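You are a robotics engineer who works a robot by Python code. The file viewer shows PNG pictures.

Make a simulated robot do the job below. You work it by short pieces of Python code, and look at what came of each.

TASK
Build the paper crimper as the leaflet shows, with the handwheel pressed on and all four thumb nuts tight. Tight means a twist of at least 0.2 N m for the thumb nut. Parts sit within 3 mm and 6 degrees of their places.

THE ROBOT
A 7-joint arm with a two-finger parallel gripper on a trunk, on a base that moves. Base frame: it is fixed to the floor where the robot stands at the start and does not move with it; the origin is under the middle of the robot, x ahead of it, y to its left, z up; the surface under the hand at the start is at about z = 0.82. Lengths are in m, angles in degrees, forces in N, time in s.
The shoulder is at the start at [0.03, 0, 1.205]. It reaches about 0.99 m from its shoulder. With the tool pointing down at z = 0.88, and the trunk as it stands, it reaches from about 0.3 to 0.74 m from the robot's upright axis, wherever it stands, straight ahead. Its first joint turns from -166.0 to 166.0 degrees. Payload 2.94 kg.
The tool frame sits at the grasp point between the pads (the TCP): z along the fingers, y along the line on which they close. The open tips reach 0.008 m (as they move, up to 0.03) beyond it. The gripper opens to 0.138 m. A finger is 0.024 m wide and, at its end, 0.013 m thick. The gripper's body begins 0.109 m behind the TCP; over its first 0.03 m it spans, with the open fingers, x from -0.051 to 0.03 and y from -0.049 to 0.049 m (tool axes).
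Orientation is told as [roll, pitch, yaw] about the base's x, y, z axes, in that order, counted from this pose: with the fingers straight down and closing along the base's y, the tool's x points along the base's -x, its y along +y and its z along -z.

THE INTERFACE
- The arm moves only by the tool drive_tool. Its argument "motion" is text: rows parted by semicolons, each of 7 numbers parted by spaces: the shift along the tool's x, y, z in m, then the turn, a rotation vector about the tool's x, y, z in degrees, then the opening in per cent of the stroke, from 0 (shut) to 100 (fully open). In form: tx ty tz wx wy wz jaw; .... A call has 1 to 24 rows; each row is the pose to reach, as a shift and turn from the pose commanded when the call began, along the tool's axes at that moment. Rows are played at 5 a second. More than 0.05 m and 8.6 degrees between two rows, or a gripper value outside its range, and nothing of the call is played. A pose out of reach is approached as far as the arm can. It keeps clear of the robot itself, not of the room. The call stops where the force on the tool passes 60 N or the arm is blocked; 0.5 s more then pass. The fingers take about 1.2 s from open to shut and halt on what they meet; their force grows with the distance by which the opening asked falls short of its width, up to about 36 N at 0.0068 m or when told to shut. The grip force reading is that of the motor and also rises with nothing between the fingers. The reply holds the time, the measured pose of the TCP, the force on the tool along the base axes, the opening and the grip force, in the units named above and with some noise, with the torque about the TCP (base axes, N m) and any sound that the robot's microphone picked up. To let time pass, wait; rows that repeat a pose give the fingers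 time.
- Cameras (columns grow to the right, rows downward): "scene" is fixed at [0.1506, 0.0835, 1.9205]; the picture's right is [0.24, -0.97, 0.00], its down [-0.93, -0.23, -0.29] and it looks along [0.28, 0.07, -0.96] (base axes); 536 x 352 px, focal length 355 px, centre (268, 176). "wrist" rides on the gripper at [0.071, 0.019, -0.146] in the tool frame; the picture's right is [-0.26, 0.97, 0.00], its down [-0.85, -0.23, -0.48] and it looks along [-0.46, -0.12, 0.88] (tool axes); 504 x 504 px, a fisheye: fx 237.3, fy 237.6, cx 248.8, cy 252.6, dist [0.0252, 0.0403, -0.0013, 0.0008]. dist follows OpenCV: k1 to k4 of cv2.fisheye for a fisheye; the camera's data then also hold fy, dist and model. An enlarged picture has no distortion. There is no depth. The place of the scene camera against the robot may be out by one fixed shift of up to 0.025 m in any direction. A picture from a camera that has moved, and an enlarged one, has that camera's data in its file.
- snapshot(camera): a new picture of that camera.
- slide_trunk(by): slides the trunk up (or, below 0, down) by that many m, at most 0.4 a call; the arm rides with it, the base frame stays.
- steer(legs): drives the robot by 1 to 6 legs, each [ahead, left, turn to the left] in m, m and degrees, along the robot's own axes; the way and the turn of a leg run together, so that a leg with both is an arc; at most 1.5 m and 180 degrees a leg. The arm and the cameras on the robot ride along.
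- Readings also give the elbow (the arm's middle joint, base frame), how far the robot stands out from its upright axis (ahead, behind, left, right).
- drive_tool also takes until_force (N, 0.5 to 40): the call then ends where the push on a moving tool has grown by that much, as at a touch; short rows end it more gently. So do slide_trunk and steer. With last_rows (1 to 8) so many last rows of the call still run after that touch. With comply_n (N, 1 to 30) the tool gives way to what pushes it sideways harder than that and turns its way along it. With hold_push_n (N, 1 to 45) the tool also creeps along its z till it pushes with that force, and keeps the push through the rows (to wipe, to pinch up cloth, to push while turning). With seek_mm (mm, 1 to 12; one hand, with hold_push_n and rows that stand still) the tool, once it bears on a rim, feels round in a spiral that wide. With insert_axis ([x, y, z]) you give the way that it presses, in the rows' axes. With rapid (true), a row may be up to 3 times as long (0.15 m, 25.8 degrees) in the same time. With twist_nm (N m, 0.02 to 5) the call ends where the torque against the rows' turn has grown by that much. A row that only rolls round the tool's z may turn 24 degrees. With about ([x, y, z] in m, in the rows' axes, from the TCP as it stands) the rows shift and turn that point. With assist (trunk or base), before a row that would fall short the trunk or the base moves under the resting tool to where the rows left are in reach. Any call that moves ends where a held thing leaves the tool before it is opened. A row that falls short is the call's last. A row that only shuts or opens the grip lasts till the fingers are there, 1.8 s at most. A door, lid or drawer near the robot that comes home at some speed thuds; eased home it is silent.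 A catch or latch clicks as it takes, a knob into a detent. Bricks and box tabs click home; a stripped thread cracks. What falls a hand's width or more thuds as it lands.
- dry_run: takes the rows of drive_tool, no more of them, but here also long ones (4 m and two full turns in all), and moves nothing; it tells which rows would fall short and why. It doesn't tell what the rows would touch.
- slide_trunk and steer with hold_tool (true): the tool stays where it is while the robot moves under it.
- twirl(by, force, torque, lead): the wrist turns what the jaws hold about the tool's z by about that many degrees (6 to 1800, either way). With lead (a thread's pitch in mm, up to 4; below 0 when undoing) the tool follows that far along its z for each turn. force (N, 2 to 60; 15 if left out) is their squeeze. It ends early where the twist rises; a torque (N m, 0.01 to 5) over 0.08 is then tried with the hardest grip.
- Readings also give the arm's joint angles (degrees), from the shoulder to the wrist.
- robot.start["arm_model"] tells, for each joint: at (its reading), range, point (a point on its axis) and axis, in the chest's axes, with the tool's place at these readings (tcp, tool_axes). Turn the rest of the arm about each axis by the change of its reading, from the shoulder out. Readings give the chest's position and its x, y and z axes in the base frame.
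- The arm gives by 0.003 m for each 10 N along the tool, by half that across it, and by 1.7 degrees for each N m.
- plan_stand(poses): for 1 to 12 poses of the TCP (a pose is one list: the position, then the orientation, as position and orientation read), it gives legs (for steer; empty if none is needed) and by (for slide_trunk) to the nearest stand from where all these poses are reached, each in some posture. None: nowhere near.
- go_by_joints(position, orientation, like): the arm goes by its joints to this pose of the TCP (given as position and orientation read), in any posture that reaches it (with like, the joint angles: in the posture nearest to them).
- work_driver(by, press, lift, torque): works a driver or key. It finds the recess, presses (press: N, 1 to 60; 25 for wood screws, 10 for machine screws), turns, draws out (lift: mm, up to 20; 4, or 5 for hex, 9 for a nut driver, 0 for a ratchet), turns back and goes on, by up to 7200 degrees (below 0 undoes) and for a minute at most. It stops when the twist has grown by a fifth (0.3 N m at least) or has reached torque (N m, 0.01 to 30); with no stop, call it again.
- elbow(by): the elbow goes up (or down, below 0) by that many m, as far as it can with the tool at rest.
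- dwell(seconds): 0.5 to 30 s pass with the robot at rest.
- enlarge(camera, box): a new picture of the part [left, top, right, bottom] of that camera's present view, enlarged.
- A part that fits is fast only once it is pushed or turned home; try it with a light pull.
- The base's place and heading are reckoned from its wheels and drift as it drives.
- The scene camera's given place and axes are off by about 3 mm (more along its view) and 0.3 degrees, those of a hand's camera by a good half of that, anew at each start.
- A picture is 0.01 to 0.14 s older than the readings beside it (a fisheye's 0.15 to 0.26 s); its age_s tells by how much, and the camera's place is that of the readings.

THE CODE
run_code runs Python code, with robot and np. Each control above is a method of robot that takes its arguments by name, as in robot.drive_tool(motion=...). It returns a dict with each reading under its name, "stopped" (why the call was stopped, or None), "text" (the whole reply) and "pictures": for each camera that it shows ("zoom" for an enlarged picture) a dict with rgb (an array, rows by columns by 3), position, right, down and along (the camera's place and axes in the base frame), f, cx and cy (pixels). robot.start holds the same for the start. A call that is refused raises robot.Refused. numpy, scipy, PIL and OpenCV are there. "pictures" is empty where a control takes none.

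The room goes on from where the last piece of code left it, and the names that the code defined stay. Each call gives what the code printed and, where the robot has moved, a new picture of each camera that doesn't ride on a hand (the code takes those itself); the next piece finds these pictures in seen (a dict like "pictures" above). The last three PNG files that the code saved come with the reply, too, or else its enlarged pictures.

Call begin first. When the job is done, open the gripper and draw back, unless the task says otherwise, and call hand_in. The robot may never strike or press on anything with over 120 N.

Request:
begin()

```text
The code runs in /workdir/runs/start0.
t: 0.0
position: [0.4444, -0.0315, 1.1473]
orientation: [-0.1, 0.0, -0.1]
wrist_force: [1.1, -0.3, 0.8]
wrist_torque: [-0.02, 0.0, 0.0]
gripper_width: 0.1378
finger_force: 0.1
joint angles: [-10.9, 9.7, -17.1, 109.1, 3.2, 61.7, -7.5]
elbow: [0.1253, 0.0051, 1.5547]
trunk travel left (down, up): [-0.425, 0.029]
robot x, y, heading: [0.0054, 0.0034, -0.0]
stands out: [0.496, 0.283, 0.283, 0.283]
chest position: [0.0014, 0.0001, 1.2049]
chest axes: [[1.0, 0.0, 0.0], [0.0, 1.0, 0.0], [0.0, 0.0, 1.0]]
at 0 s; pictures: scene
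```

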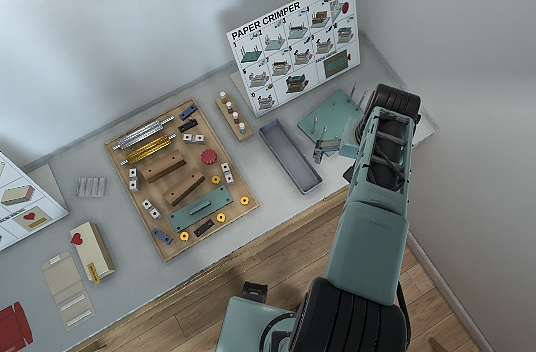

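```python
from PIL import Image
import json
def save(p,name,scale=1):
    im=Image.fromarray(p['rgb'])
    if scale!=1: im=im.resize((int(im.width*scale),int(im.height*scale)),Image.LANCZOS)
    im.save(name)
print({k:v for k,v in robot.start.items() if k not in('pictures',)})
r=robot.enlarge(camera='scene',box=[220,0,370,120]); p=r['pictures']['zoom']; print(p['rgb'].shape,{k:v for k,v in p.items() if k!='rgb'}); save(p,'a.png')
r=robot.enlarge(camera='scene',box=[95,85,275,275]); p=r['pictures']['zoom']; save(p,'b.png')
r=robot.snapshot(camera='wrist'); p=r['pictures']['wrist']; save(p,'c.png',2);print({k:v for k,v in p.items() if k!='rgb'})
```

```text
{'stopped': None, 'text': 't: 0.0\nposition: [0.4444, -0.0315, 1.1473]\norientation: [-0.1, 0.0, -0.1]\nwrist_force: [1.1, -0.3, 0.8]\nwrist_torque: [-0.02, 0.0, 0.0]\ngripper_width: 0.1378\nfinger_force: 0.1\njoint angles: [-10.9, 9.7, -17.1, 109.1, 3.2, 61.7, -7.5]\nelbow: [0.1253, 0.0051, 1.5547]\ntrunk travel left (down, up): [-0.425, 0.029]\nrobot x, y, heading: [0.0054, 0.0034, -0.0]\nstands out: [0.496, 0.283, 0.283, 0.283]\nchest position: [0.0014, 0.0001, 1.2049]\nchest axes: [[1.0, 0.0, 0.0], [0.0, 1.0, 0.0], [0.0, 0.0, 1.0]]', 't': 0.0, 'position': [0.4444, -0.0315, 1.1473], 'orientation': [-0.1, 0.0, -0.1], 'wrist_force': [1.1, -0.3, 0.8], 'wrist_torque': [-0.02, 0.0, 0.0], 'gripper_width': 0.1378, 'finger_force': 0.1, 'joint angles': [-10.9, 9.7, -17.1, 109.1, 3.2, 61.7, -7.5], 'elbow': [0.1253, 0.0051, 1.5547], 'trunk travel left (down, up)': [-0.425, 0.029], 'robot x, y, heading': [0.0054, 0.0034, -0.0], 'stands out': [0.496, 0.283, 0.283, 0.283], 'chest position': [0.0014, 0.0001, 1.2049], 'chest axes': [[1.0, 0.0, 0.0], [0.0, 1.0, 0.0], [0.0, 0.0, 1.0]], 'arm_model': {'at': [-10.92, 9.66, -17.11, 109.08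, 3.22, 61.72, -7.48], 'range': [[-164.0, 164.0], [-84.0, 118.0], [-147.0, 147.0], [2.0, 147.0], [-164.0, 164.0], [-115.0, 115.0], [-172.0, 172.0]], 'point': [[0.03, 0.0, -0.14], [0.03, 0.0, 0.0], [0.0478, 0.0034, 0.1065], [0.1229, 0.0077, 0.3494], [0.2369, -0.0054, 0.3264], [0.4447, -0.0326, 0.2136], [0.4447, -0.0326, 0.1436]], 'axis': [[0.0, 0.0, -1.0], [-0.1895, 0.9819, 0.0], [0.1647, 0.0318, 0.9858], [0.1036, 0.9934, -0.0493], [0.8731, -0.1146, -0.4738], [0.1302, 0.9915, 0.0001], [0.0, 0.0001, -1.0]], 'slides': [False, False, False, False, False, False, False], 'tcp': [0.4447, -0.0326, -0.0584], 'tool_axes': [[-1.0, -0.0001, 0.0], [-0.0001, 1.0, 0.0001], [0.0, 0.0001, -1.0]]}}
(352, 536, 3) {'position': array([0.1506, 0.0835, 1.9205]), 'right': array([ 0.2449, -0.9695,  0.    ]), 'down': array([-0.9285, -0.2346, -0.2877]), 'along': array([ 0.279 ,  0.0705, -0.9577]), 'f': 1042.0, 'cx': 188.8, 'cy': 516.3, 'age_s': 0.021}
{'position': array([ 0.3729, -0.0136,  1.2936]), 'right': array([2.623e-01, 9.650e-01, 8.000e-04]), 'down': array([ 0.8487, -0.2311,  0.4757]), 'along': array([ 0.4592, -0.1241, -0.8796]), 'f': 237.3, 'cx': 248.8, 'cy': 252.6, 'fy': 237.6, 'dist': array([ 0.0252,  0.0403, -0.0013,  0.0008]), 'model': 'fisheye', 'age_s': 0.249}
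at 0 s; pictures: a.png, b.png, c.png
```

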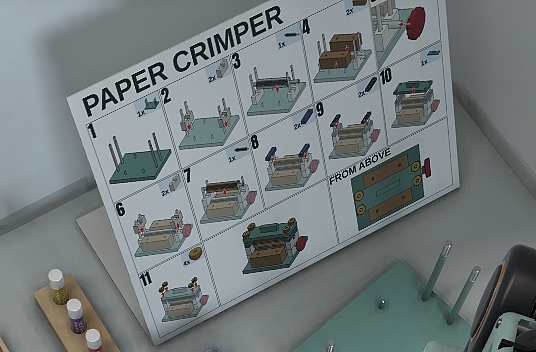

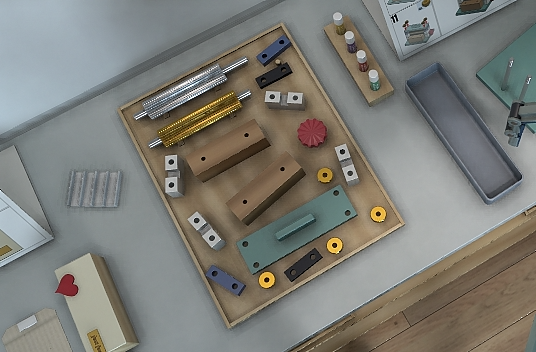

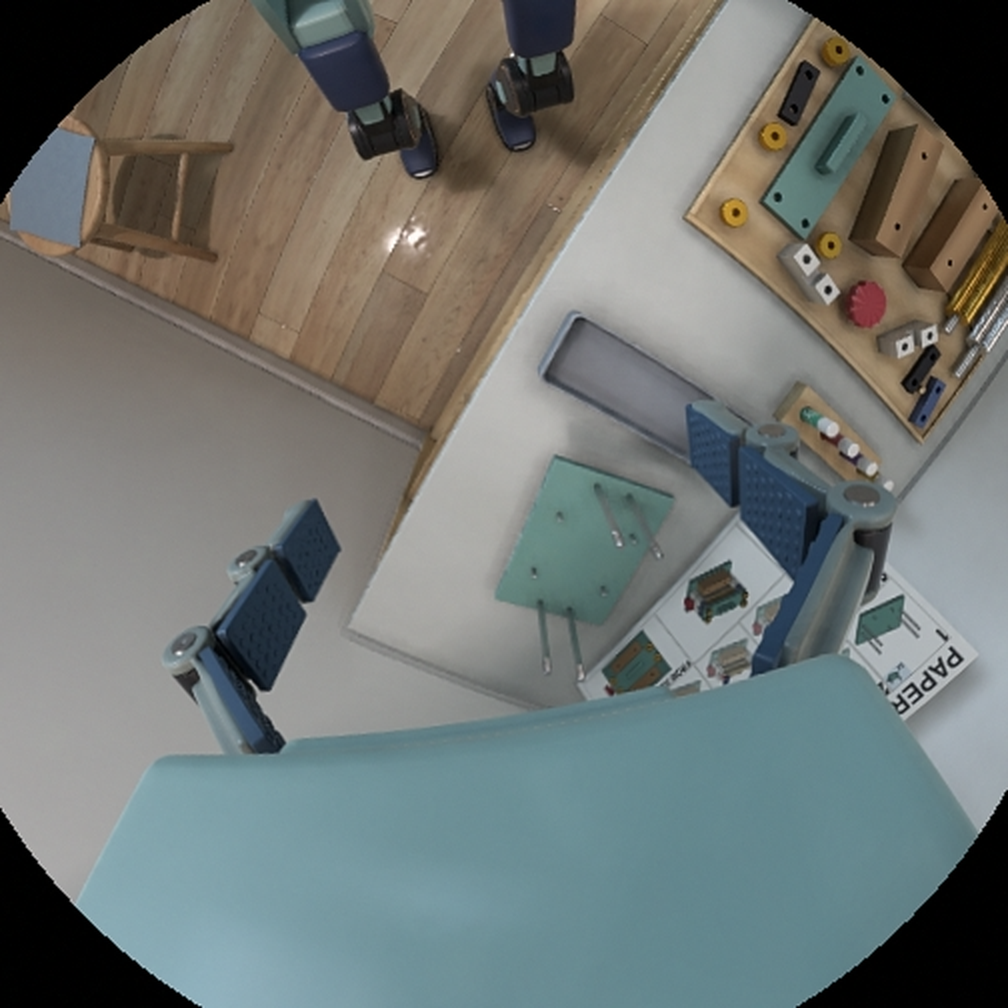

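```python
def mosaic(cam,x0,y0,nx,ny,w,h):
    rows=[]
    for j in range(ny):
        row=[]
        for i in range(nx):
            r=robot.enlarge(camera=cam,box=[x0+i*w,y0+j*h,x0+(i+1)*w,y0+(j+1)*h])
            row.append(r['pictures']['zoom']['rgb'])
        rows.append(np.concatenate(row,1))
    return np.concatenate(rows,0)
m=mosaic('scene',222,0,2,2,76,50)
print(m.shape)
Image.fromarray(m).resize((m.shape[1]*3//2,m.shape[0]*3//2),Image.LANCZOS).save('a.png')
m=mosaic('scene',232,65,2,1,76,50)
Image.fromarray(m).resize((m.shape[1]*3//2,m.shape[0]*3//2),Image.LANCZOS).save('b.png')
```

```text
(704, 1072, 3)
at 0 s; pictures: a.png, b.png
```

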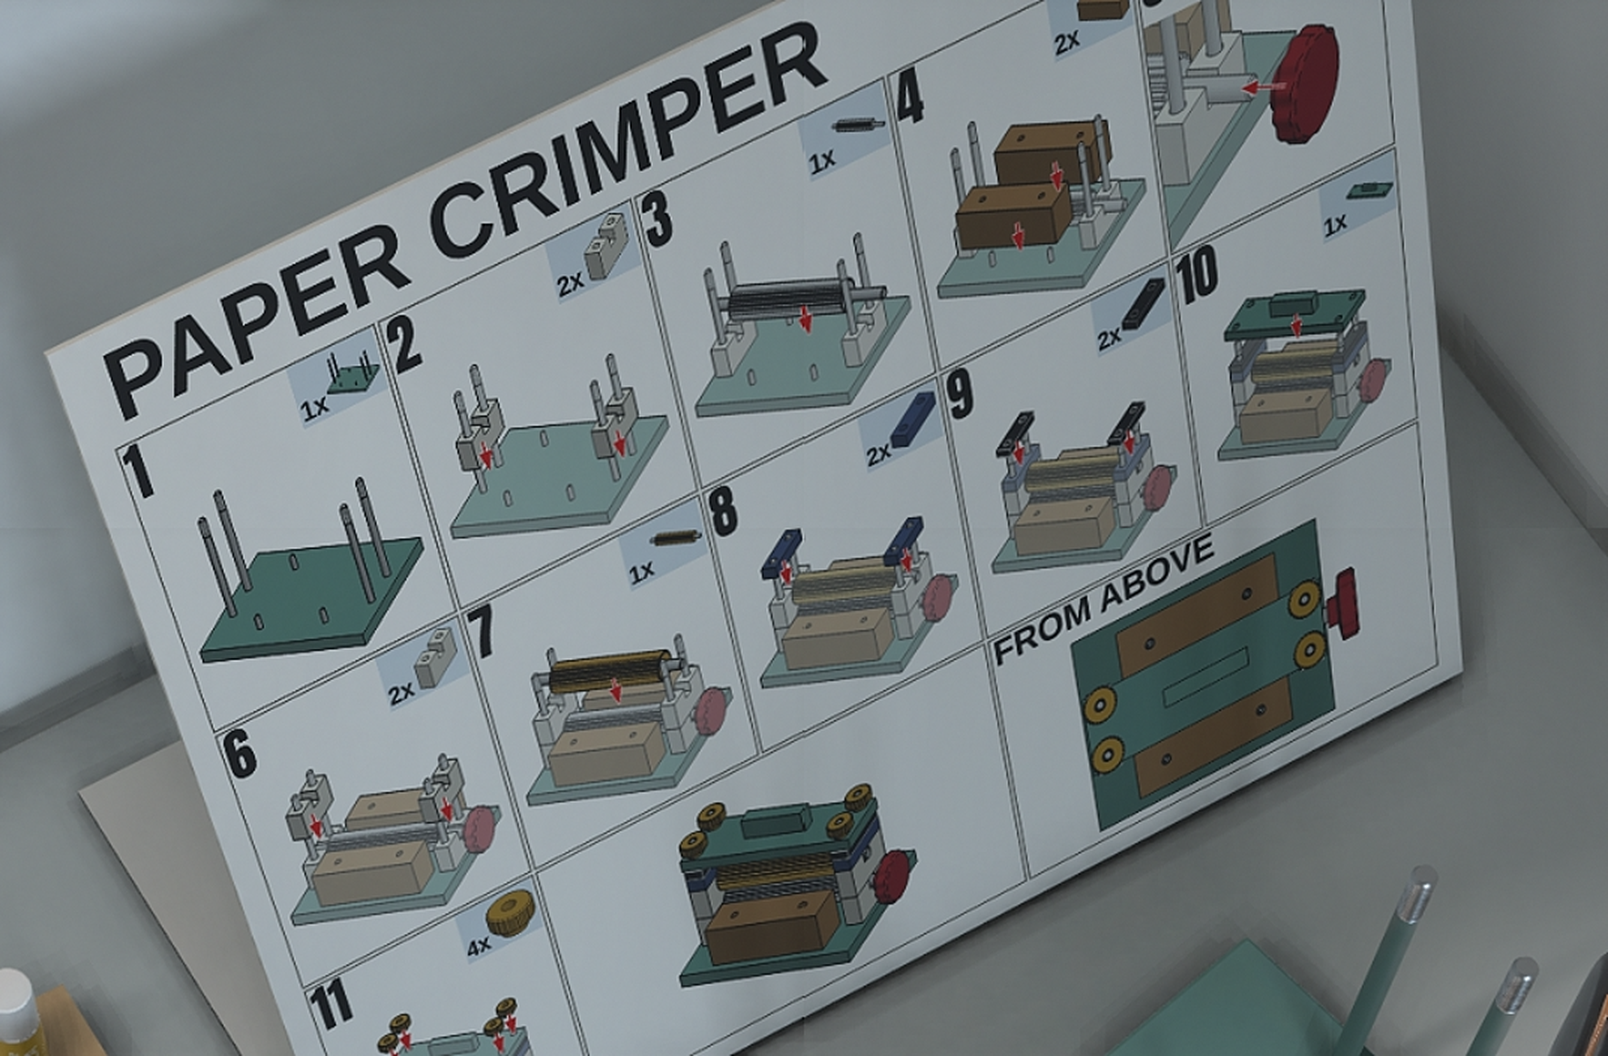

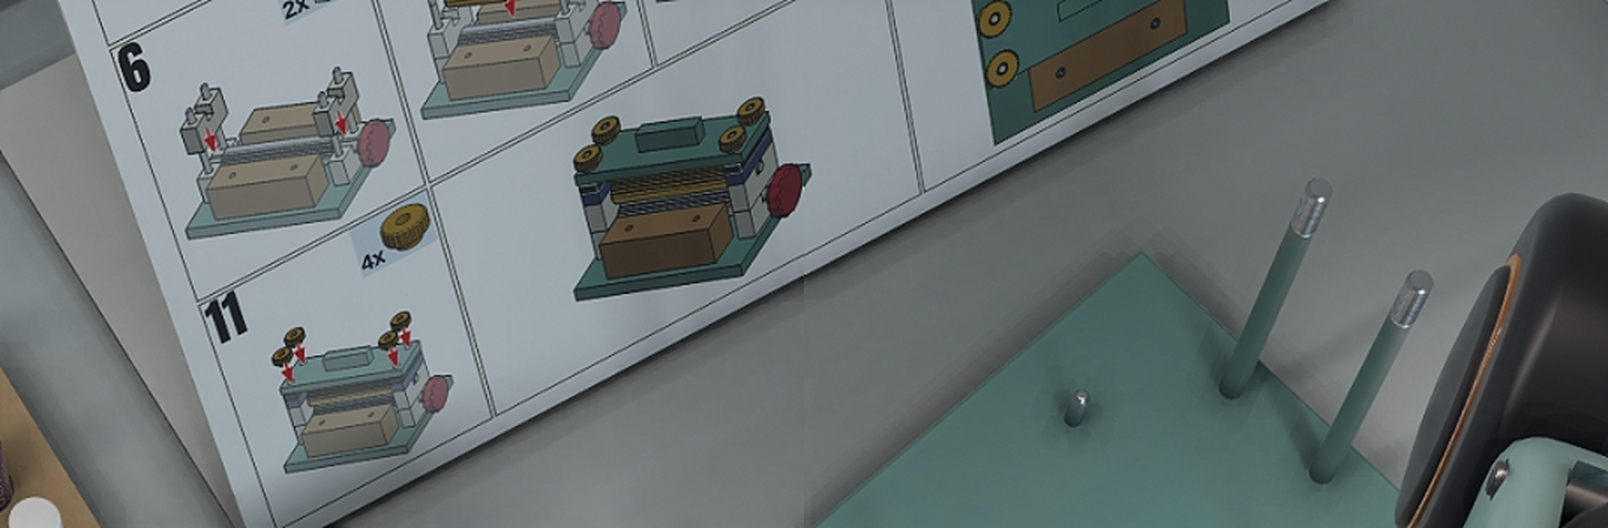

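```python
lib = r'''
import numpy as np, cv2, time
from PIL import Image, ImageDraw
from scipy.spatial.transform import Rotation as Rot
np.set_printoptions(precision=4,suppress=True,linewidth=150)
R0=np.array([[-1.,0,0],[0,1,0],[0,0,-1]])
def o2R(o): return Rot.from_euler('xyz',o,degrees=True).as_matrix()@R0
def R2o(R): return Rot.from_matrix(R@R0.T).as_euler('xyz',degrees=True)
def Rz(a): return Rot.from_euler('z',a,degrees=True).as_matrix()
def rv(v): return Rot.from_rotvec(np.array(v,float),degrees=True).as_matrix()
def camR(p):
    M=np.array([p['right'],p['down'],p['along']],float).T
    U,_,V=np.linalg.svd(M); return U@V
def ray(p,u,v):
    if p.get('model')=='fisheye':
        x=(u-p['cx'])/p['f']; y=(v-p['cy'])/p['fy']; td=np.hypot(x,y); k=p['dist']; t=td
        for i in range(20):
            t=t-(t*(1+k[0]*t**2+k[1]*t**4+k[2]*t**6+k[3]*t**8)-td)/(1+3*k[0]*t**2+5*k[1]*t**4+7*k[2]*t**6+9*k[3]*t**8)
        d=np.array([np.sin(t)*x/max(td,1e-9),np.sin(t)*y/max(td,1e-9),np.cos(t)])
    else:
        d=np.array([(u-p['cx'])/p['f'],(v-p['cy'])/p['f'],1.]); d/=np.linalg.norm(d)
    return np.array(p['position'],float),camR(p)@d
def onz(p,u,v,z):
    o,d=ray(p,u,v); return o+d*(z-o[2])/d[2]
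def proj(p,X):
    X=np.asarray(X,float); c=(X-np.array(p['position']))@camR(p)
    if p.get('model')=='fisheye':
        r=np.hypot(c[...,0],c[...,1]); t=np.arctan2(r,c[...,2]); k=p['dist']
        td=t*(1+k[0]*t**2+k[1]*t**4+k[2]*t**6+k[3]*t**8); r=np.maximum(r,1e-9)
        return np.stack([p['cx']+p['f']*td*c[...,0]/r,p['cy']+p['fy']*td*c[...,1]/r],-1)
    return np.stack([p['cx']+p['f']*c[...,0]/c[...,2],p['cy']+p['f']*c[...,1]/c[...,2]],-1)
def tri(obs):
    A=np.zeros((3,3));b=np.zeros(3);rs=[]
    for p,u,v in obs:
        o,d=ray(p,u,v);M=np.eye(3)-np.outer(d,d);A+=M;b+=M@o;rs.append((o,M))
    X=np.linalg.solve(A,b); return X,[round(float(np.linalg.norm(M@(X-o)))*1000,2) for o,M in rs]
def save(p,name,scale=1):
    a=p['rgb'] if isinstance(p,dict) else p
    im=Image.fromarray(a)
    if scale!=1: im=im.resize((int(im.width*scale),int(im.height*scale)),Image.LANCZOS)
    im.save(name)
'''
open('lib.py','w').write(lib); exec(lib)
S=robot.snapshot(camera='scene')['pictures']['scene']
for n,(u,v) in dict(tray1=(105,143),tray2=(191,99),tray3=(259,205),tray4=(164,262),base1=(340,89),base2=(297,123),bin=(290,155),edge1=(45,352),edge2=(350,190),corner=(440,130),leaf1=(256,117),leaf2=(360,64),wall1=(0,175),wall2=(230,62)).items():
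    print(n,onz(S,u,v,0.82))
W=robot.snapshot(camera='wrist')['pictures']['wrist']
for n,(u,v) in dict(b1=(557,457),b2=(673,494),b3=(597,625),b4=(497,597),corner=(343,632),edge=(715,5),tray=(686,215)).items():
    print(n,onz(W,u/2,v/2,0.82))
import os; print(os.listdir('.'))
```

```text
tray1 [0.4495 0.7185 0.82  ]
tray2 [0.6756 0.491  0.82  ]
tray3 [0.3715 0.1686 0.82  ]
tray4 [0.1318 0.4022 0.82  ]
base1 [ 0.8403 -0.0016  0.82  ]
base2 [0.677  0.1152 0.82  ]
bin [0.5589 0.1119 0.82  ]
edge1 [-0.1844  0.6466  0.82  ]
edge2 [ 0.4901 -0.1011  0.82  ]
corner [ 0.7697 -0.3572  0.82  ]
leaf1 [0.6645 0.2555 0.82  ]
leaf2 [ 0.9569 -0.0519  0.82  ]
wall1 [0.2619 1.0066 0.82  ]
wall2 [0.851  0.4008 0.82  ]
b1 [ 0.5798 -0.0027  0.82  ]
b2 [0.6597 0.1213 0.82  ]
b3 [0.8351 0.0018 0.82  ]
b4 [ 0.749  -0.1162  0.82  ]
corner [ 0.7592 -0.3448  0.82  ]
edge [0.1587 0.2568 0.82  ]
tray [0.3607 0.1788 0.82  ]
['now.json', '.link', '.new', 'a.png', '.mark', 'c.png', '.shown', 'lib.py', 'printed.txt', 'pics', 'b.png']
at 0 s; pictures: none, as the robot has not moved
```

```python
lib2 = r'''
def zoom(cam,box): return robot.enlarge(camera=cam,box=[float(b) for b in box])['pictures']['zoom']
def ortho(pics,c,ang,w,h,z,res,grid=None):
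    """top view: image right = direction ang, image up = ang+90"""
    ex=np.array([np.cos(np.radians(ang)),np.sin(np.radians(ang)),0]); ey=np.array([-ex[1],ex[0],0])
    W=int(round(w/res));H=int(round(h/res))
    uu,vv=np.meshgrid((np.arange(W)-W/2)*res,-(np.arange(H)-H/2)*res)
    X=np.array([c[0],c[1],z])+uu[...,None]*ex+vv[...,None]*ey
    out=np.zeros((H,W,3),np.uint8); best=np.full((H,W),-1.)
    for p in pics:
        q=proj(p,X).astype(np.float32); hh,ww=p['rgb'].shape[:2]
        m=np.minimum(np.minimum(q[...,0],ww-1-q[...,0]),np.minimum(q[...,1],hh-1-q[...,1]))
        m=np.where(((X-np.array(p['position']))@np.array(p['along']))>0,m,-2)
        im=cv2.remap(p['rgb'],q[...,0],q[...,1],cv2.INTER_CUBIC)
        s=(m>best)&(m>=0); out[s]=im[s]; best[s]=m[s]
    def back(u,v): return np.array([c[0],c[1],z])+(u-W/2)*res*ex-(v-H/2)*res*ey
    return out,back
'''
open('lib.py','a').write(lib2); exec(lib2)
tiles=[zoom('scene',[x,y,x+90,y+59]) for x in range(90,440,85) for y in range(60,290,55)]
U=np.array([np.cos(np.radians(-46.3)),np.sin(np.radians(-46.3)),0]);V=np.array([-U[1],U[0],0])
c=0.2*U+0.6*V
im,back=ortho(tiles,c,-46.3,0.95,0.7,0.835,0.0006); save(im,'a.png'); print(im.shape)
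print(tiles[0].keys(), tiles[0]['f'])
```

```text
(1167, 1583, 3)
dict_keys(['position', 'right', 'down', 'along', 'f', 'cx', 'cy', 'age_s', 'rgb']) 2115.5
at 0 s; pictures: a.png
```

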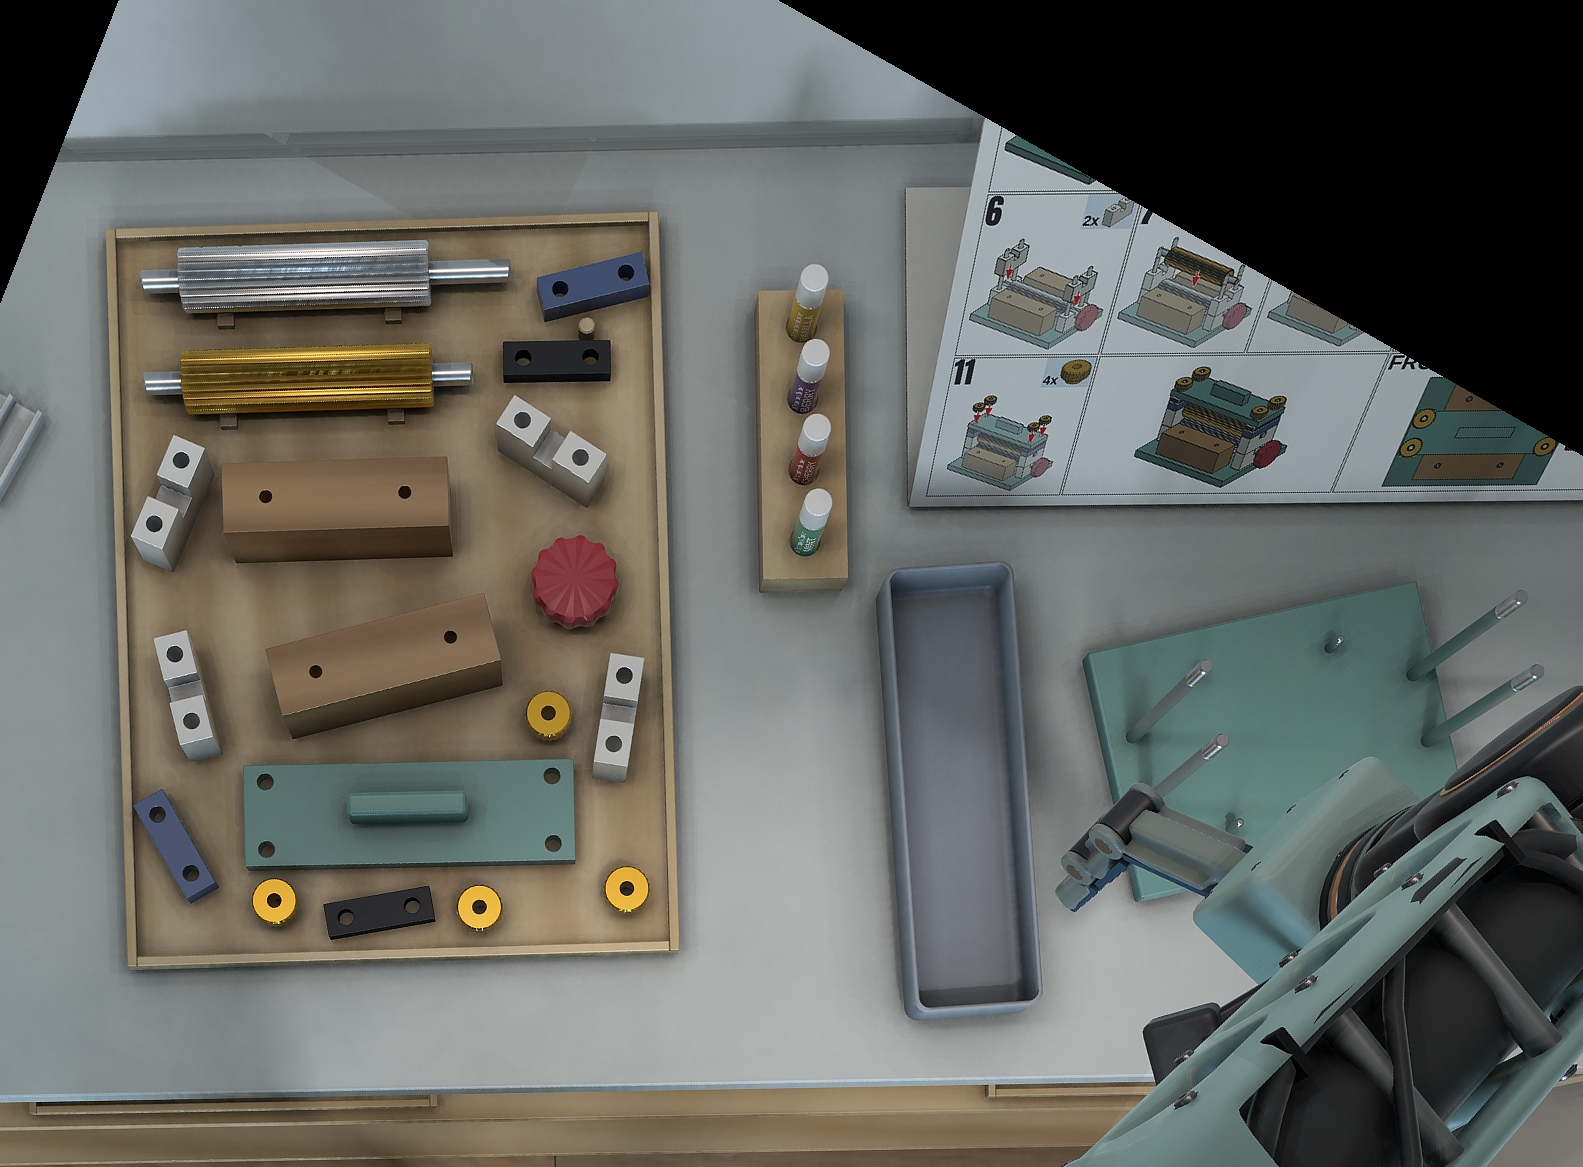

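```python
for i in range(4):
    r=robot.snapshot(camera='wrist'); p=r['pictures']['wrist']
    print([k for k in r.keys()] if i==0 else '', r.get('position'), r.get('orientation'), p['position'],p['right'],p['along'])
for i in range(4):
    r=robot.dwell(seconds=0.5); print(r['t'],r['position'],r['orientation'],r['wrist_force'],r['wrist_torque'],r['robot x, y, heading'],r['chest position'])
print(r['text'])
U=np.array([1,-1,0])/2**.5;V=np.array([1,1,0])/2**.5;Z=np.array([0,0,1.])
def uvz(u,v,z): return u*U+v*V+z*Z
def touv(X): return np.array([X@U,X@V,X[2]])
for n,(a,b) in dict(silver=(305,277),gold=(305,378),blue1=(593,285),black1=(556,360),blk1=(552,440),blk2=(167,492),blk3=(183,688),blk4=(619,709),wheel=(575,580),top=(410,812),blue2=(175,843),black2=(380,912),postL1=(1135,737),postR1=(1416,675),postR2=(1430,741),edge=(700,1088),wall=(700,150),leaf=(1300,503)).items():
    print(n,touv(back(a,b)))
print(robot.plan_stand(poses=[list(back(305,277))+[0,0,45],list(back(593,285))+[0,0,45]])['text'])
```

```text
['stopped', 'text', 'taken', 'pictures'] None None [ 0.3729 -0.0136  1.2936] [0.2623 0.965  0.0008] [ 0.4592 -0.1241 -0.8796]
 None None [ 0.3729 -0.0136  1.2936] [0.2623 0.965  0.0008] [ 0.4592 -0.1241 -0.8796]
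 None None [ 0.3729 -0.0136  1.2936] [0.2623 0.965  0.0008] [ 0.4592 -0.1241 -0.8796]
 None None [ 0.3729 -0.0136  1.2936] [0.2623 0.965  0.0008] [ 0.4592 -0.1241 -0.8796]
0.5 [0.4444, -0.0316, 1.1473] [-0.1, 0.0, -0.1] [1.0, -0.2, -0.4] [0.05, -0.01, 0.01] [0.0054, 0.0034, -0.0] [0.0014, 0.0001, 1.2049]
1.0 [0.4444, -0.0315, 1.1473] [-0.1, 0.0, -0.1] [-0.1, 0.0, 0.1] [-0.03, -0.02, -0.03] [0.0054, 0.0034, -0.0] [0.0014, 0.0001, 1.2049]
1.5 [0.4444, -0.0315, 1.1473] [-0.1, 0.0, -0.1] [-0.3, 0.0, 0.2] [0.0, 0.02, -0.03] [0.0054, 0.0034, -0.0] [0.0014, 0.0001, 1.2049]
2.0 [0.4444, -0.0315, 1.1473] [-0.1, 0.0, -0.1] [-0.1, 0.7, 0.1] [0.02, 0.01, 0.0] [0.0054, 0.0034, -0.0] [0.0014, 0.0001, 1.2049]
t: 2.0
position: [0.4444, -0.0315, 1.1473]
orientation: [-0.1, 0.0, -0.1]
wrist_force: [-0.1, 0.7, 0.1]
mean force: [0.21, 0.01, 0.29]
wrist_torque: [0.02, 0.01, 0.0]
gripper_width: 0.1378
finger_force: 0.2
joint angles: [-10.9, 9.7, -17.1, 109.1, 3.2, 61.7, -7.5]
elbow: [0.1253, 0.0051, 1.5547]
trunk travel left (down, up): [-0.425, 0.029]
robot x, y, heading: [0.0054, 0.0034, -0.0]
stands out: [0.496, 0.283, 0.283, 0.283]
chest position: [0.0014, 0.0001, 1.2049]
chest axes: [[1.0, 0.0, 0.0], [0.0, 1.0, 0.0], [0.0, 0.0, 1.0]]
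silver [-0.0741  0.7858  0.835 ]
gold [-0.0755  0.7252  0.835 ]
blue1 [0.0986 0.7771 0.835 ]
black1 [0.0753 0.7326 0.835 ]
blk1 [0.0719 0.6846 0.835 ]
blk2 [-0.1598  0.6587  0.835 ]
blk3 [-0.1529  0.5409  0.835 ]
blk4 [0.1084 0.5224 0.835 ]
wheel [0.0837 0.6004 0.835 ]
top [-0.0184  0.4634  0.835 ]
blue2 [-0.1598  0.448   0.835 ]
black2 [-0.0377  0.4039  0.835 ]
postL1 [0.4175 0.4986 0.835 ]
postR1 [0.5869 0.5319 0.835 ]
postR2 [0.5944 0.4921 0.835 ]
edge [0.1518 0.2939 0.835 ]
wall [0.1646 0.8566 0.835 ]
leaf [0.5197 0.6367 0.835 ]
legs: None
by: None
at 2 s; pictures: scene
```

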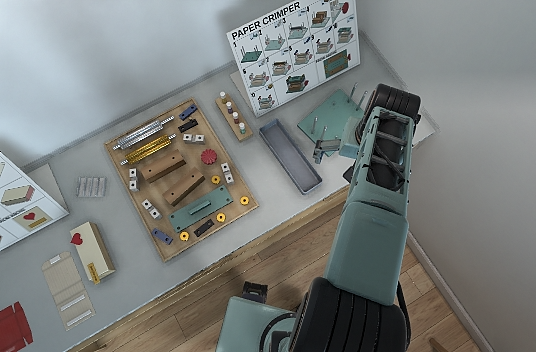

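```python
lib3 = r'''
U=np.array([1,-1,0])/2**.5;V=np.array([1,1,0])/2**.5;Z=np.array([0,0,1.])
def uvz(u,v,z): return u*U+v*V+z*Z
def touv(X): X=np.asarray(X); return np.array([X@U,X@V,X[2]])
ST={'jaw':100.0,'r':None}
def upd(r):
    ST['r']=r; return r
def pose():
    r=ST['r']; return np.array(r['position'],float),o2R(r['orientation'])
def brief(r=None,tag=''):
    r=r or ST['r']
    print(tag,'t',r['t'],'uvz',touv(r['position']),'o',r['orientation'],'F',r.get('mean force',r['wrist_force']),'T',r['wrist_torque'],'w',r['gripper_width'],'g',r['finger_force'],('STOP:'+str(r['stopped'])) if r['stopped'] else '', extra(r))
KN={'t','position','orientation','wrist_force','mean force','wrist_torque','gripper_width','finger_force','joint angles','elbow','trunk travel left (down, up)','robot x, y, heading','stands out','chest position','chest axes'}
def extra(r):
    return ' | '.join(l for l in r['text'].split('\n') if l.split(':')[0] not in KN)
def fmt(rows): return '; '.join(' '.join('%.5f'%x for x in row) for row in rows)
def drive(rows,**kw):
    ST['jaw']=rows[-1][6]
    return upd(robot.drive_tool(motion=fmt(rows),**kw))
def dwell(s=0.5): return upd(robot.dwell(seconds=s))
def w2j(w): return float(np.clip(w/0.138*100,0,100))
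def rel(d=(0,0,0),w=(0,0,0),jaw=None,step=0.03,rstep=6.,hold=0,n=None,**kw):
    """shift d, turn w (rotvec deg) in BASE axes, from the commanded pose"""
    p,R=pose(); d=R.T@np.array(d,float); w=R.T@np.array(w,float)
    jaw=ST['jaw'] if jaw is None else jaw
    if n is None: n=int(max(1,np.ceil(np.linalg.norm(d)/step-1e-9),np.ceil(np.linalg.norm(w)/rstep-1e-9)))
    assert n+hold<=24,n
    rows=[list(d*(i+1)/n)+list(w*(i+1)/n)+[jaw] for i in range(n)]
    return drive(rows+[rows[-1]]*hold,**kw)
def err(P,R):
    p,Rm=pose(); return np.array(P)-p,Rot.from_matrix(R@Rm.T).as_rotvec(degrees=True)
def goto(P,R=None,jaw=None,step=0.03,rstep=6.,fine=0,tol=0.00015,**kw):
    if R is None: R=pose()[1]
    for k in range(6):
        d,w=err(P,R); n=max(np.linalg.norm(d)/step,np.linalg.norm(w)/rstep)
        f=min(1,22/max(n,1e-9))
        r=rel(d*f,w*f,jaw,step,rstep,**kw)
        if r['stopped']: brief(r,'goto'); raise RuntimeError('stopped '+str(r['stopped']))
        if f==1: break
    d,w=err(P,R)
    if np.linalg.norm(d)>0.006 or np.linalg.norm(w)>2: brief(r,'goto'); raise RuntimeError('fell short %s %s'%(d,w))
    for k in range(fine):
        d,w=err(P,R)
        if np.linalg.norm(d)<tol and np.linalg.norm(w)<0.15: break
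        r=rel(d,w,jaw,hold=1)
    return ST['r']
def dry(P,R,P0=None):
    p,Rm=pose(); d,w=err(P,R)
    return robot.dry_run(motion=fmt([list(Rm.T@d)+list(Rm.T@w)+[ST['jaw']]]))['text']
def grip(w,n=2):
    j=w2j(w); return drive([[0,0,0,0,0,0,j]]*n)
def Rt(yaw,tilt=0,roll=0):
    """yaw: base heading of the hand's front (camera behind); tilt>0: fingers point ahead; roll about the heading"""
    return Rz(yaw)@rv([0,-tilt,0])@rv([roll,0,0])@R0
def snap(): return robot.snapshot(camera='wrist')['pictures']['wrist']
def zoomat(X,half=42,cam='wrist',p=None):
    p=p or robot.snapshot(camera=cam)['pictures'][cam]
    u,v=proj(p,X); H,W=p['rgb'].shape[:2]; hv=half*H/W
    u=np.clip(u,half,W-half); v=np.clip(v,hv,H-hv)
    z=zoom(cam,[u-half,v-hv,u+half,v+hv]); z['tcp']=pose(); return z
def sheet(ps,name,cols=2,scale=1):
    a=[p['rgb'] if isinstance(p,dict) else p for p in ps]
    H=max(x.shape[0] for x in a);W=max(x.shape[1] for x in a)
    rows=(len(a)+cols-1)//cols; out=np.zeros((H*rows,W*cols,3),np.uint8)
    for i,x in enumerate(a): out[(i//cols)*H:(i//cols)*H+x.shape[0],(i%cols)*W:(i%cols)*W+x.shape[1]]=x
    save(out,name,scale)
'''
open('lib.py','a').write(lib3); exec(lib3)
dwell()
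P=uvz(0.45,0.45,1.08);R=Rt(45,0)
print(dry(P,R))
goto(P,R); brief(); print(err(P,R))
dwell(); brief(); print(ST['r']['joint angles'])
W=snap(); save(W,'a.png',2)
z=zoomat(uvz(0.5,0.5,0.84),half=80,p=W); print({k:v for k,v in z.items() if k!='rgb'},z['rgb'].shape); save(z,'b.png',2)
```

```text
every row is in reach
 t 4.6 uvz [0.4501 0.4484 1.0785] o [0.2, 0.2, 45.1] F [0.1, -0.4, 0.6] T [-0.01, -0.01, -0.04] w 0.1378 g 0.0  joints allow a turn about the tool's z of: [240.0, -140.0]
(array([0.001 , 0.0012, 0.0015]), array([ 0.0002, -0.2828, -0.0997]))
 t 5.1 uvz [0.4501 0.448  1.0785] o [0.1, 0.0, 45.1] F [0.28, 0.21, 0.09] T [0.02, 0.02, 0.0] w 0.1378 g 0.1  
[-3.1, 42.5, -5.7, 69.1, 4.2, 68.6, -47.7]
{'position': array([ 0.5716, -0.0374,  1.2247]), 'right': array([-0.4979,  0.8673,  0.0047]), 'down': array([0.7634, 0.4357, 0.4768]), 'along': array([ 0.4114,  0.241 , -0.879 ]), 'f': 662.4, 'cx': 324.2, 'cy': 375.1, 'age_s': 0.246, 'tcp': (array([ 0.635 , -0.0015,  1.0785]), array([[-0.7059, -0.7083, -0.0012],
       [-0.7083,  0.7059,  0.0012],
       [-0.    ,  0.0017, -1.    ]]))} (504, 504, 3)
at 5 s; pictures: scene, a.png, b.png
```

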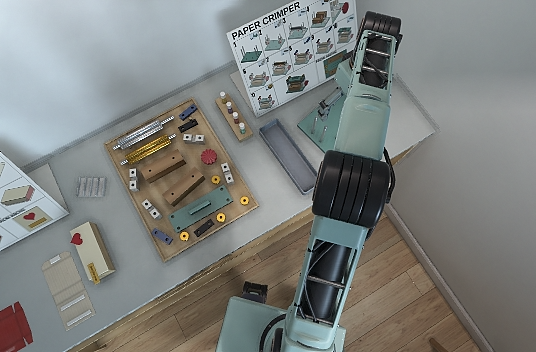

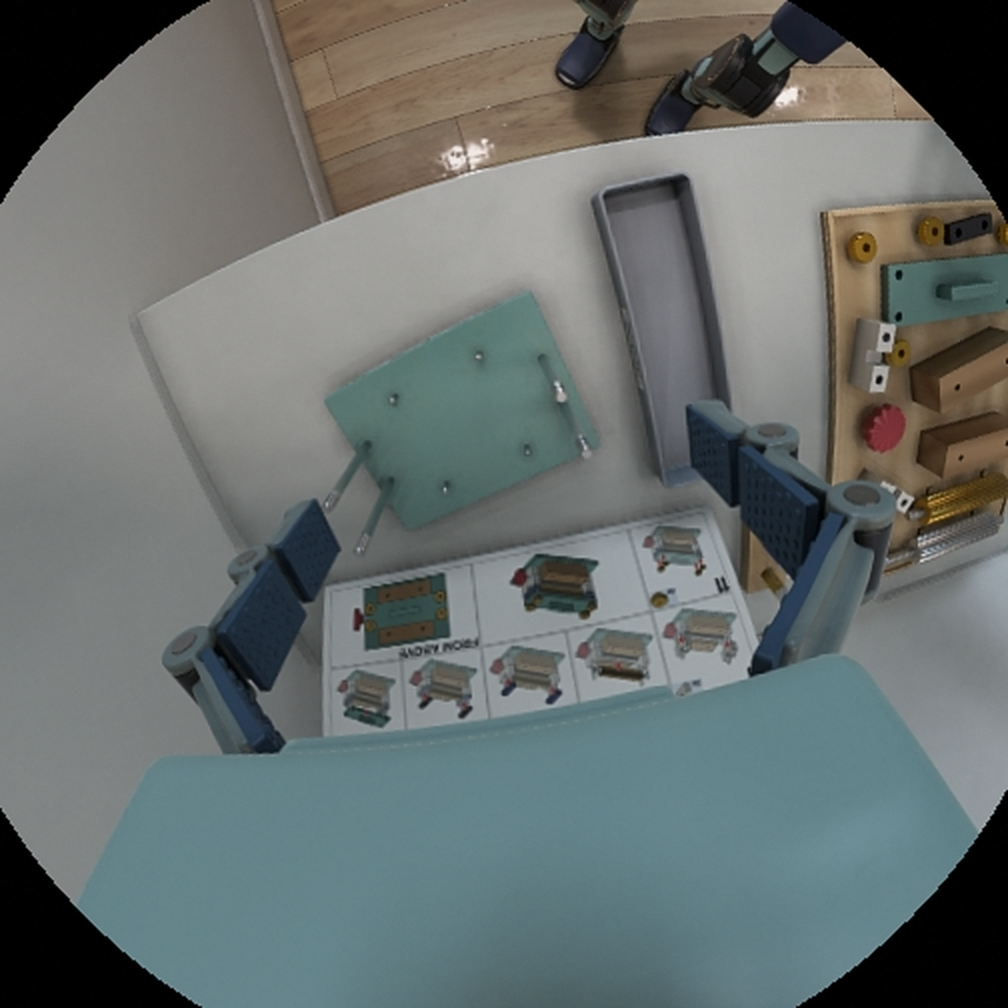

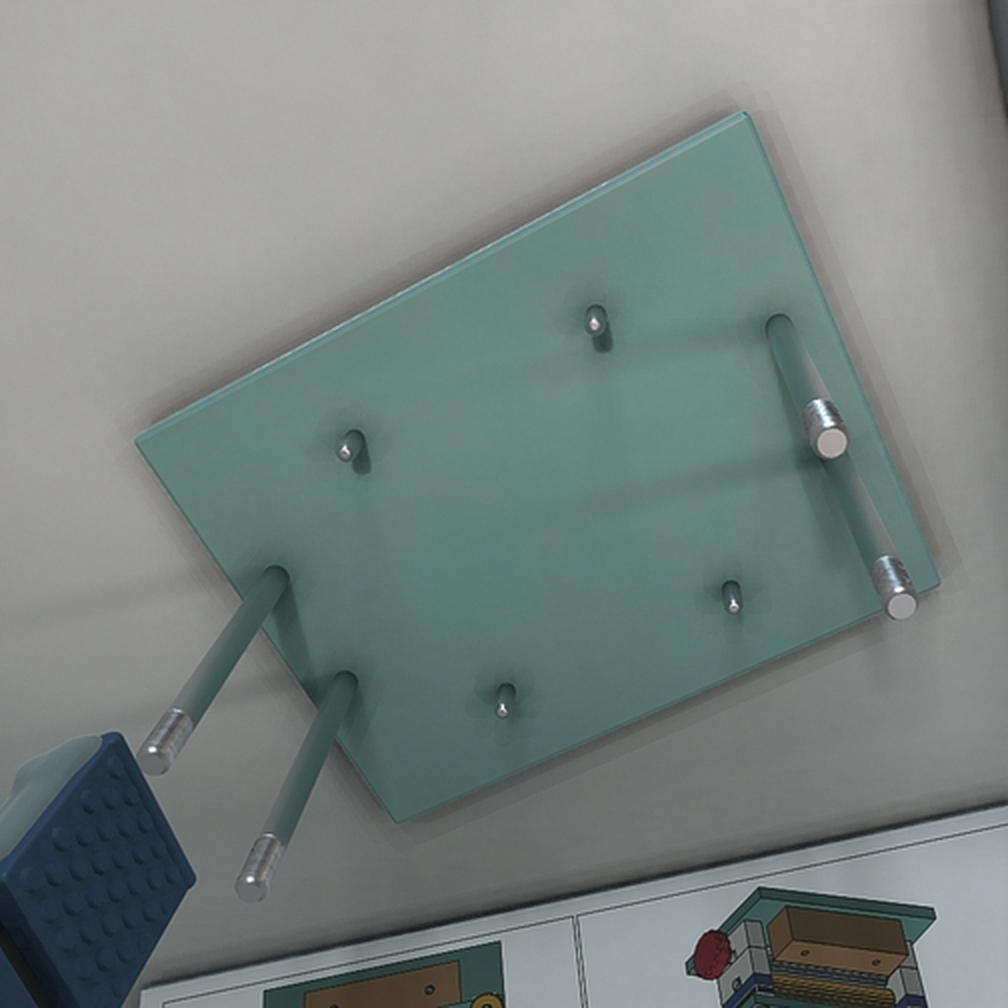

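```python
B1=z
P=uvz(0.47,0.50,1.10);R=Rt(45,30)
print(dry(P,R))
goto(P,R); dwell(); brief()
W=snap(); save(W,'a.png',2)
```

```text
every row is in reach
 t 7.2 uvz [0.4701 0.5016 1.1016] o [0.0, -29.7, 45.2] F [-0.17, -0.1, -0.11] T [-0.02, 0.02, -0.01] w 0.1378 g 0.0
at 7 s; pictures: scene, a.png
```

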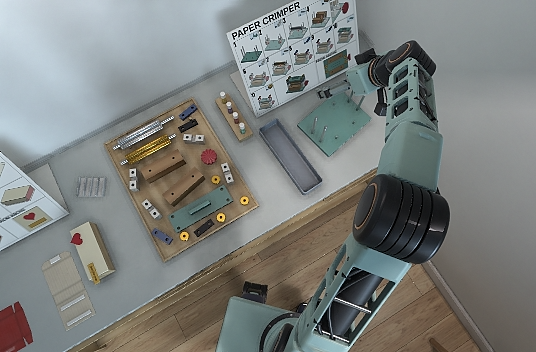

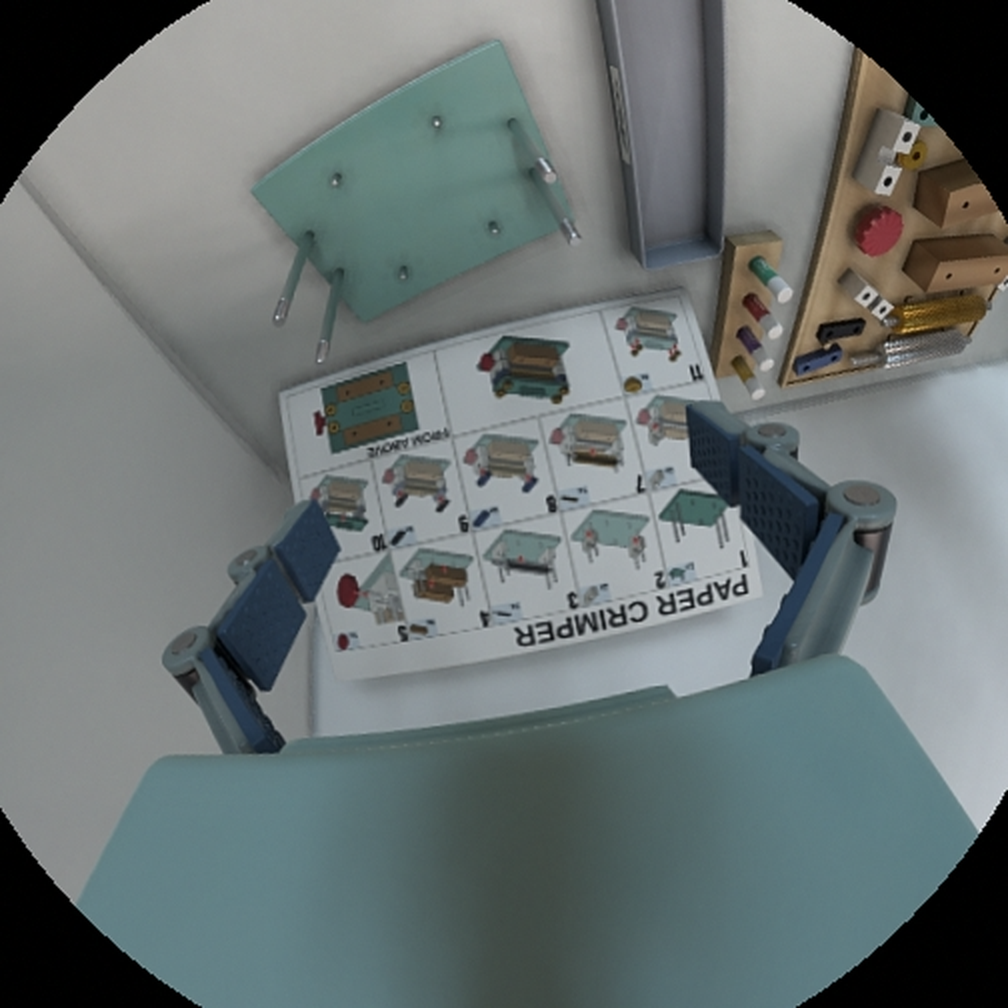

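```python
P=uvz(0.53,0.63,1.07);R=Rt(45,48)
print(dry(P,R))
goto(P,R); dwell(); brief()
W=snap(); save(W['rgb'][::-1,::-1],'a.png',2)
```

```text
every row is in reach
 t 9.3 uvz [0.5308 0.6326 1.0697] o [-0.1, -48.4, 44.9] F [-0.44, -0.08, -0.53] T [-0.03, -0.02, 0.02] w 0.1378 g 0.0
at 9 s; pictures: scene, a.png
```

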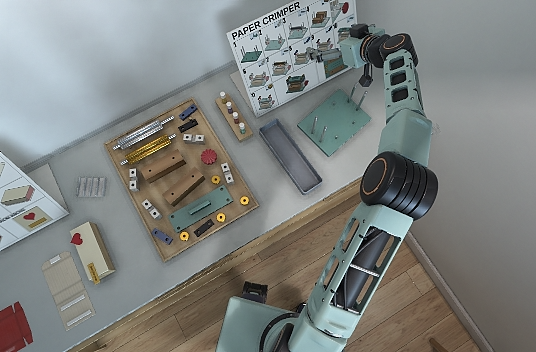

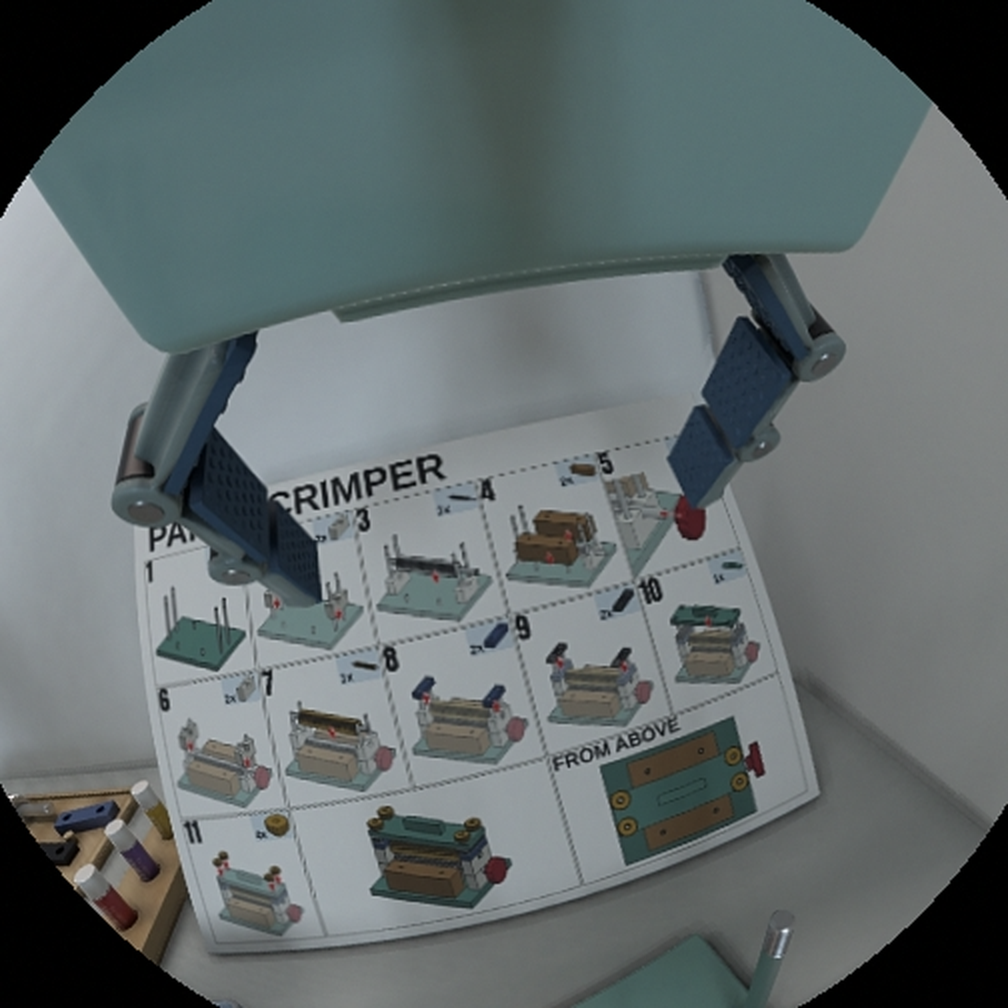

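```python
def zf(u,v,h=42):
    u=504-u/2;v=504-v/2
    return zoom('wrist',[u-h,v-h,u+h,v+h])['rgb'][::-1,::-1]
sheet([zf(435,560,38),zf(555,530,38),zf(660,510,38),zf(215,740,38),zf(335,725,38),zf(460,700,38)],'a.png',3,1.2)
sheet([zf(590,670,38),zf(705,630,38),zf(440,855,45),zf(685,790,50),zf(250,880,38),zf(200,620,38)],'b.png',3,1.2)
```

```text
at 9 s; pictures: a.png, b.png
```

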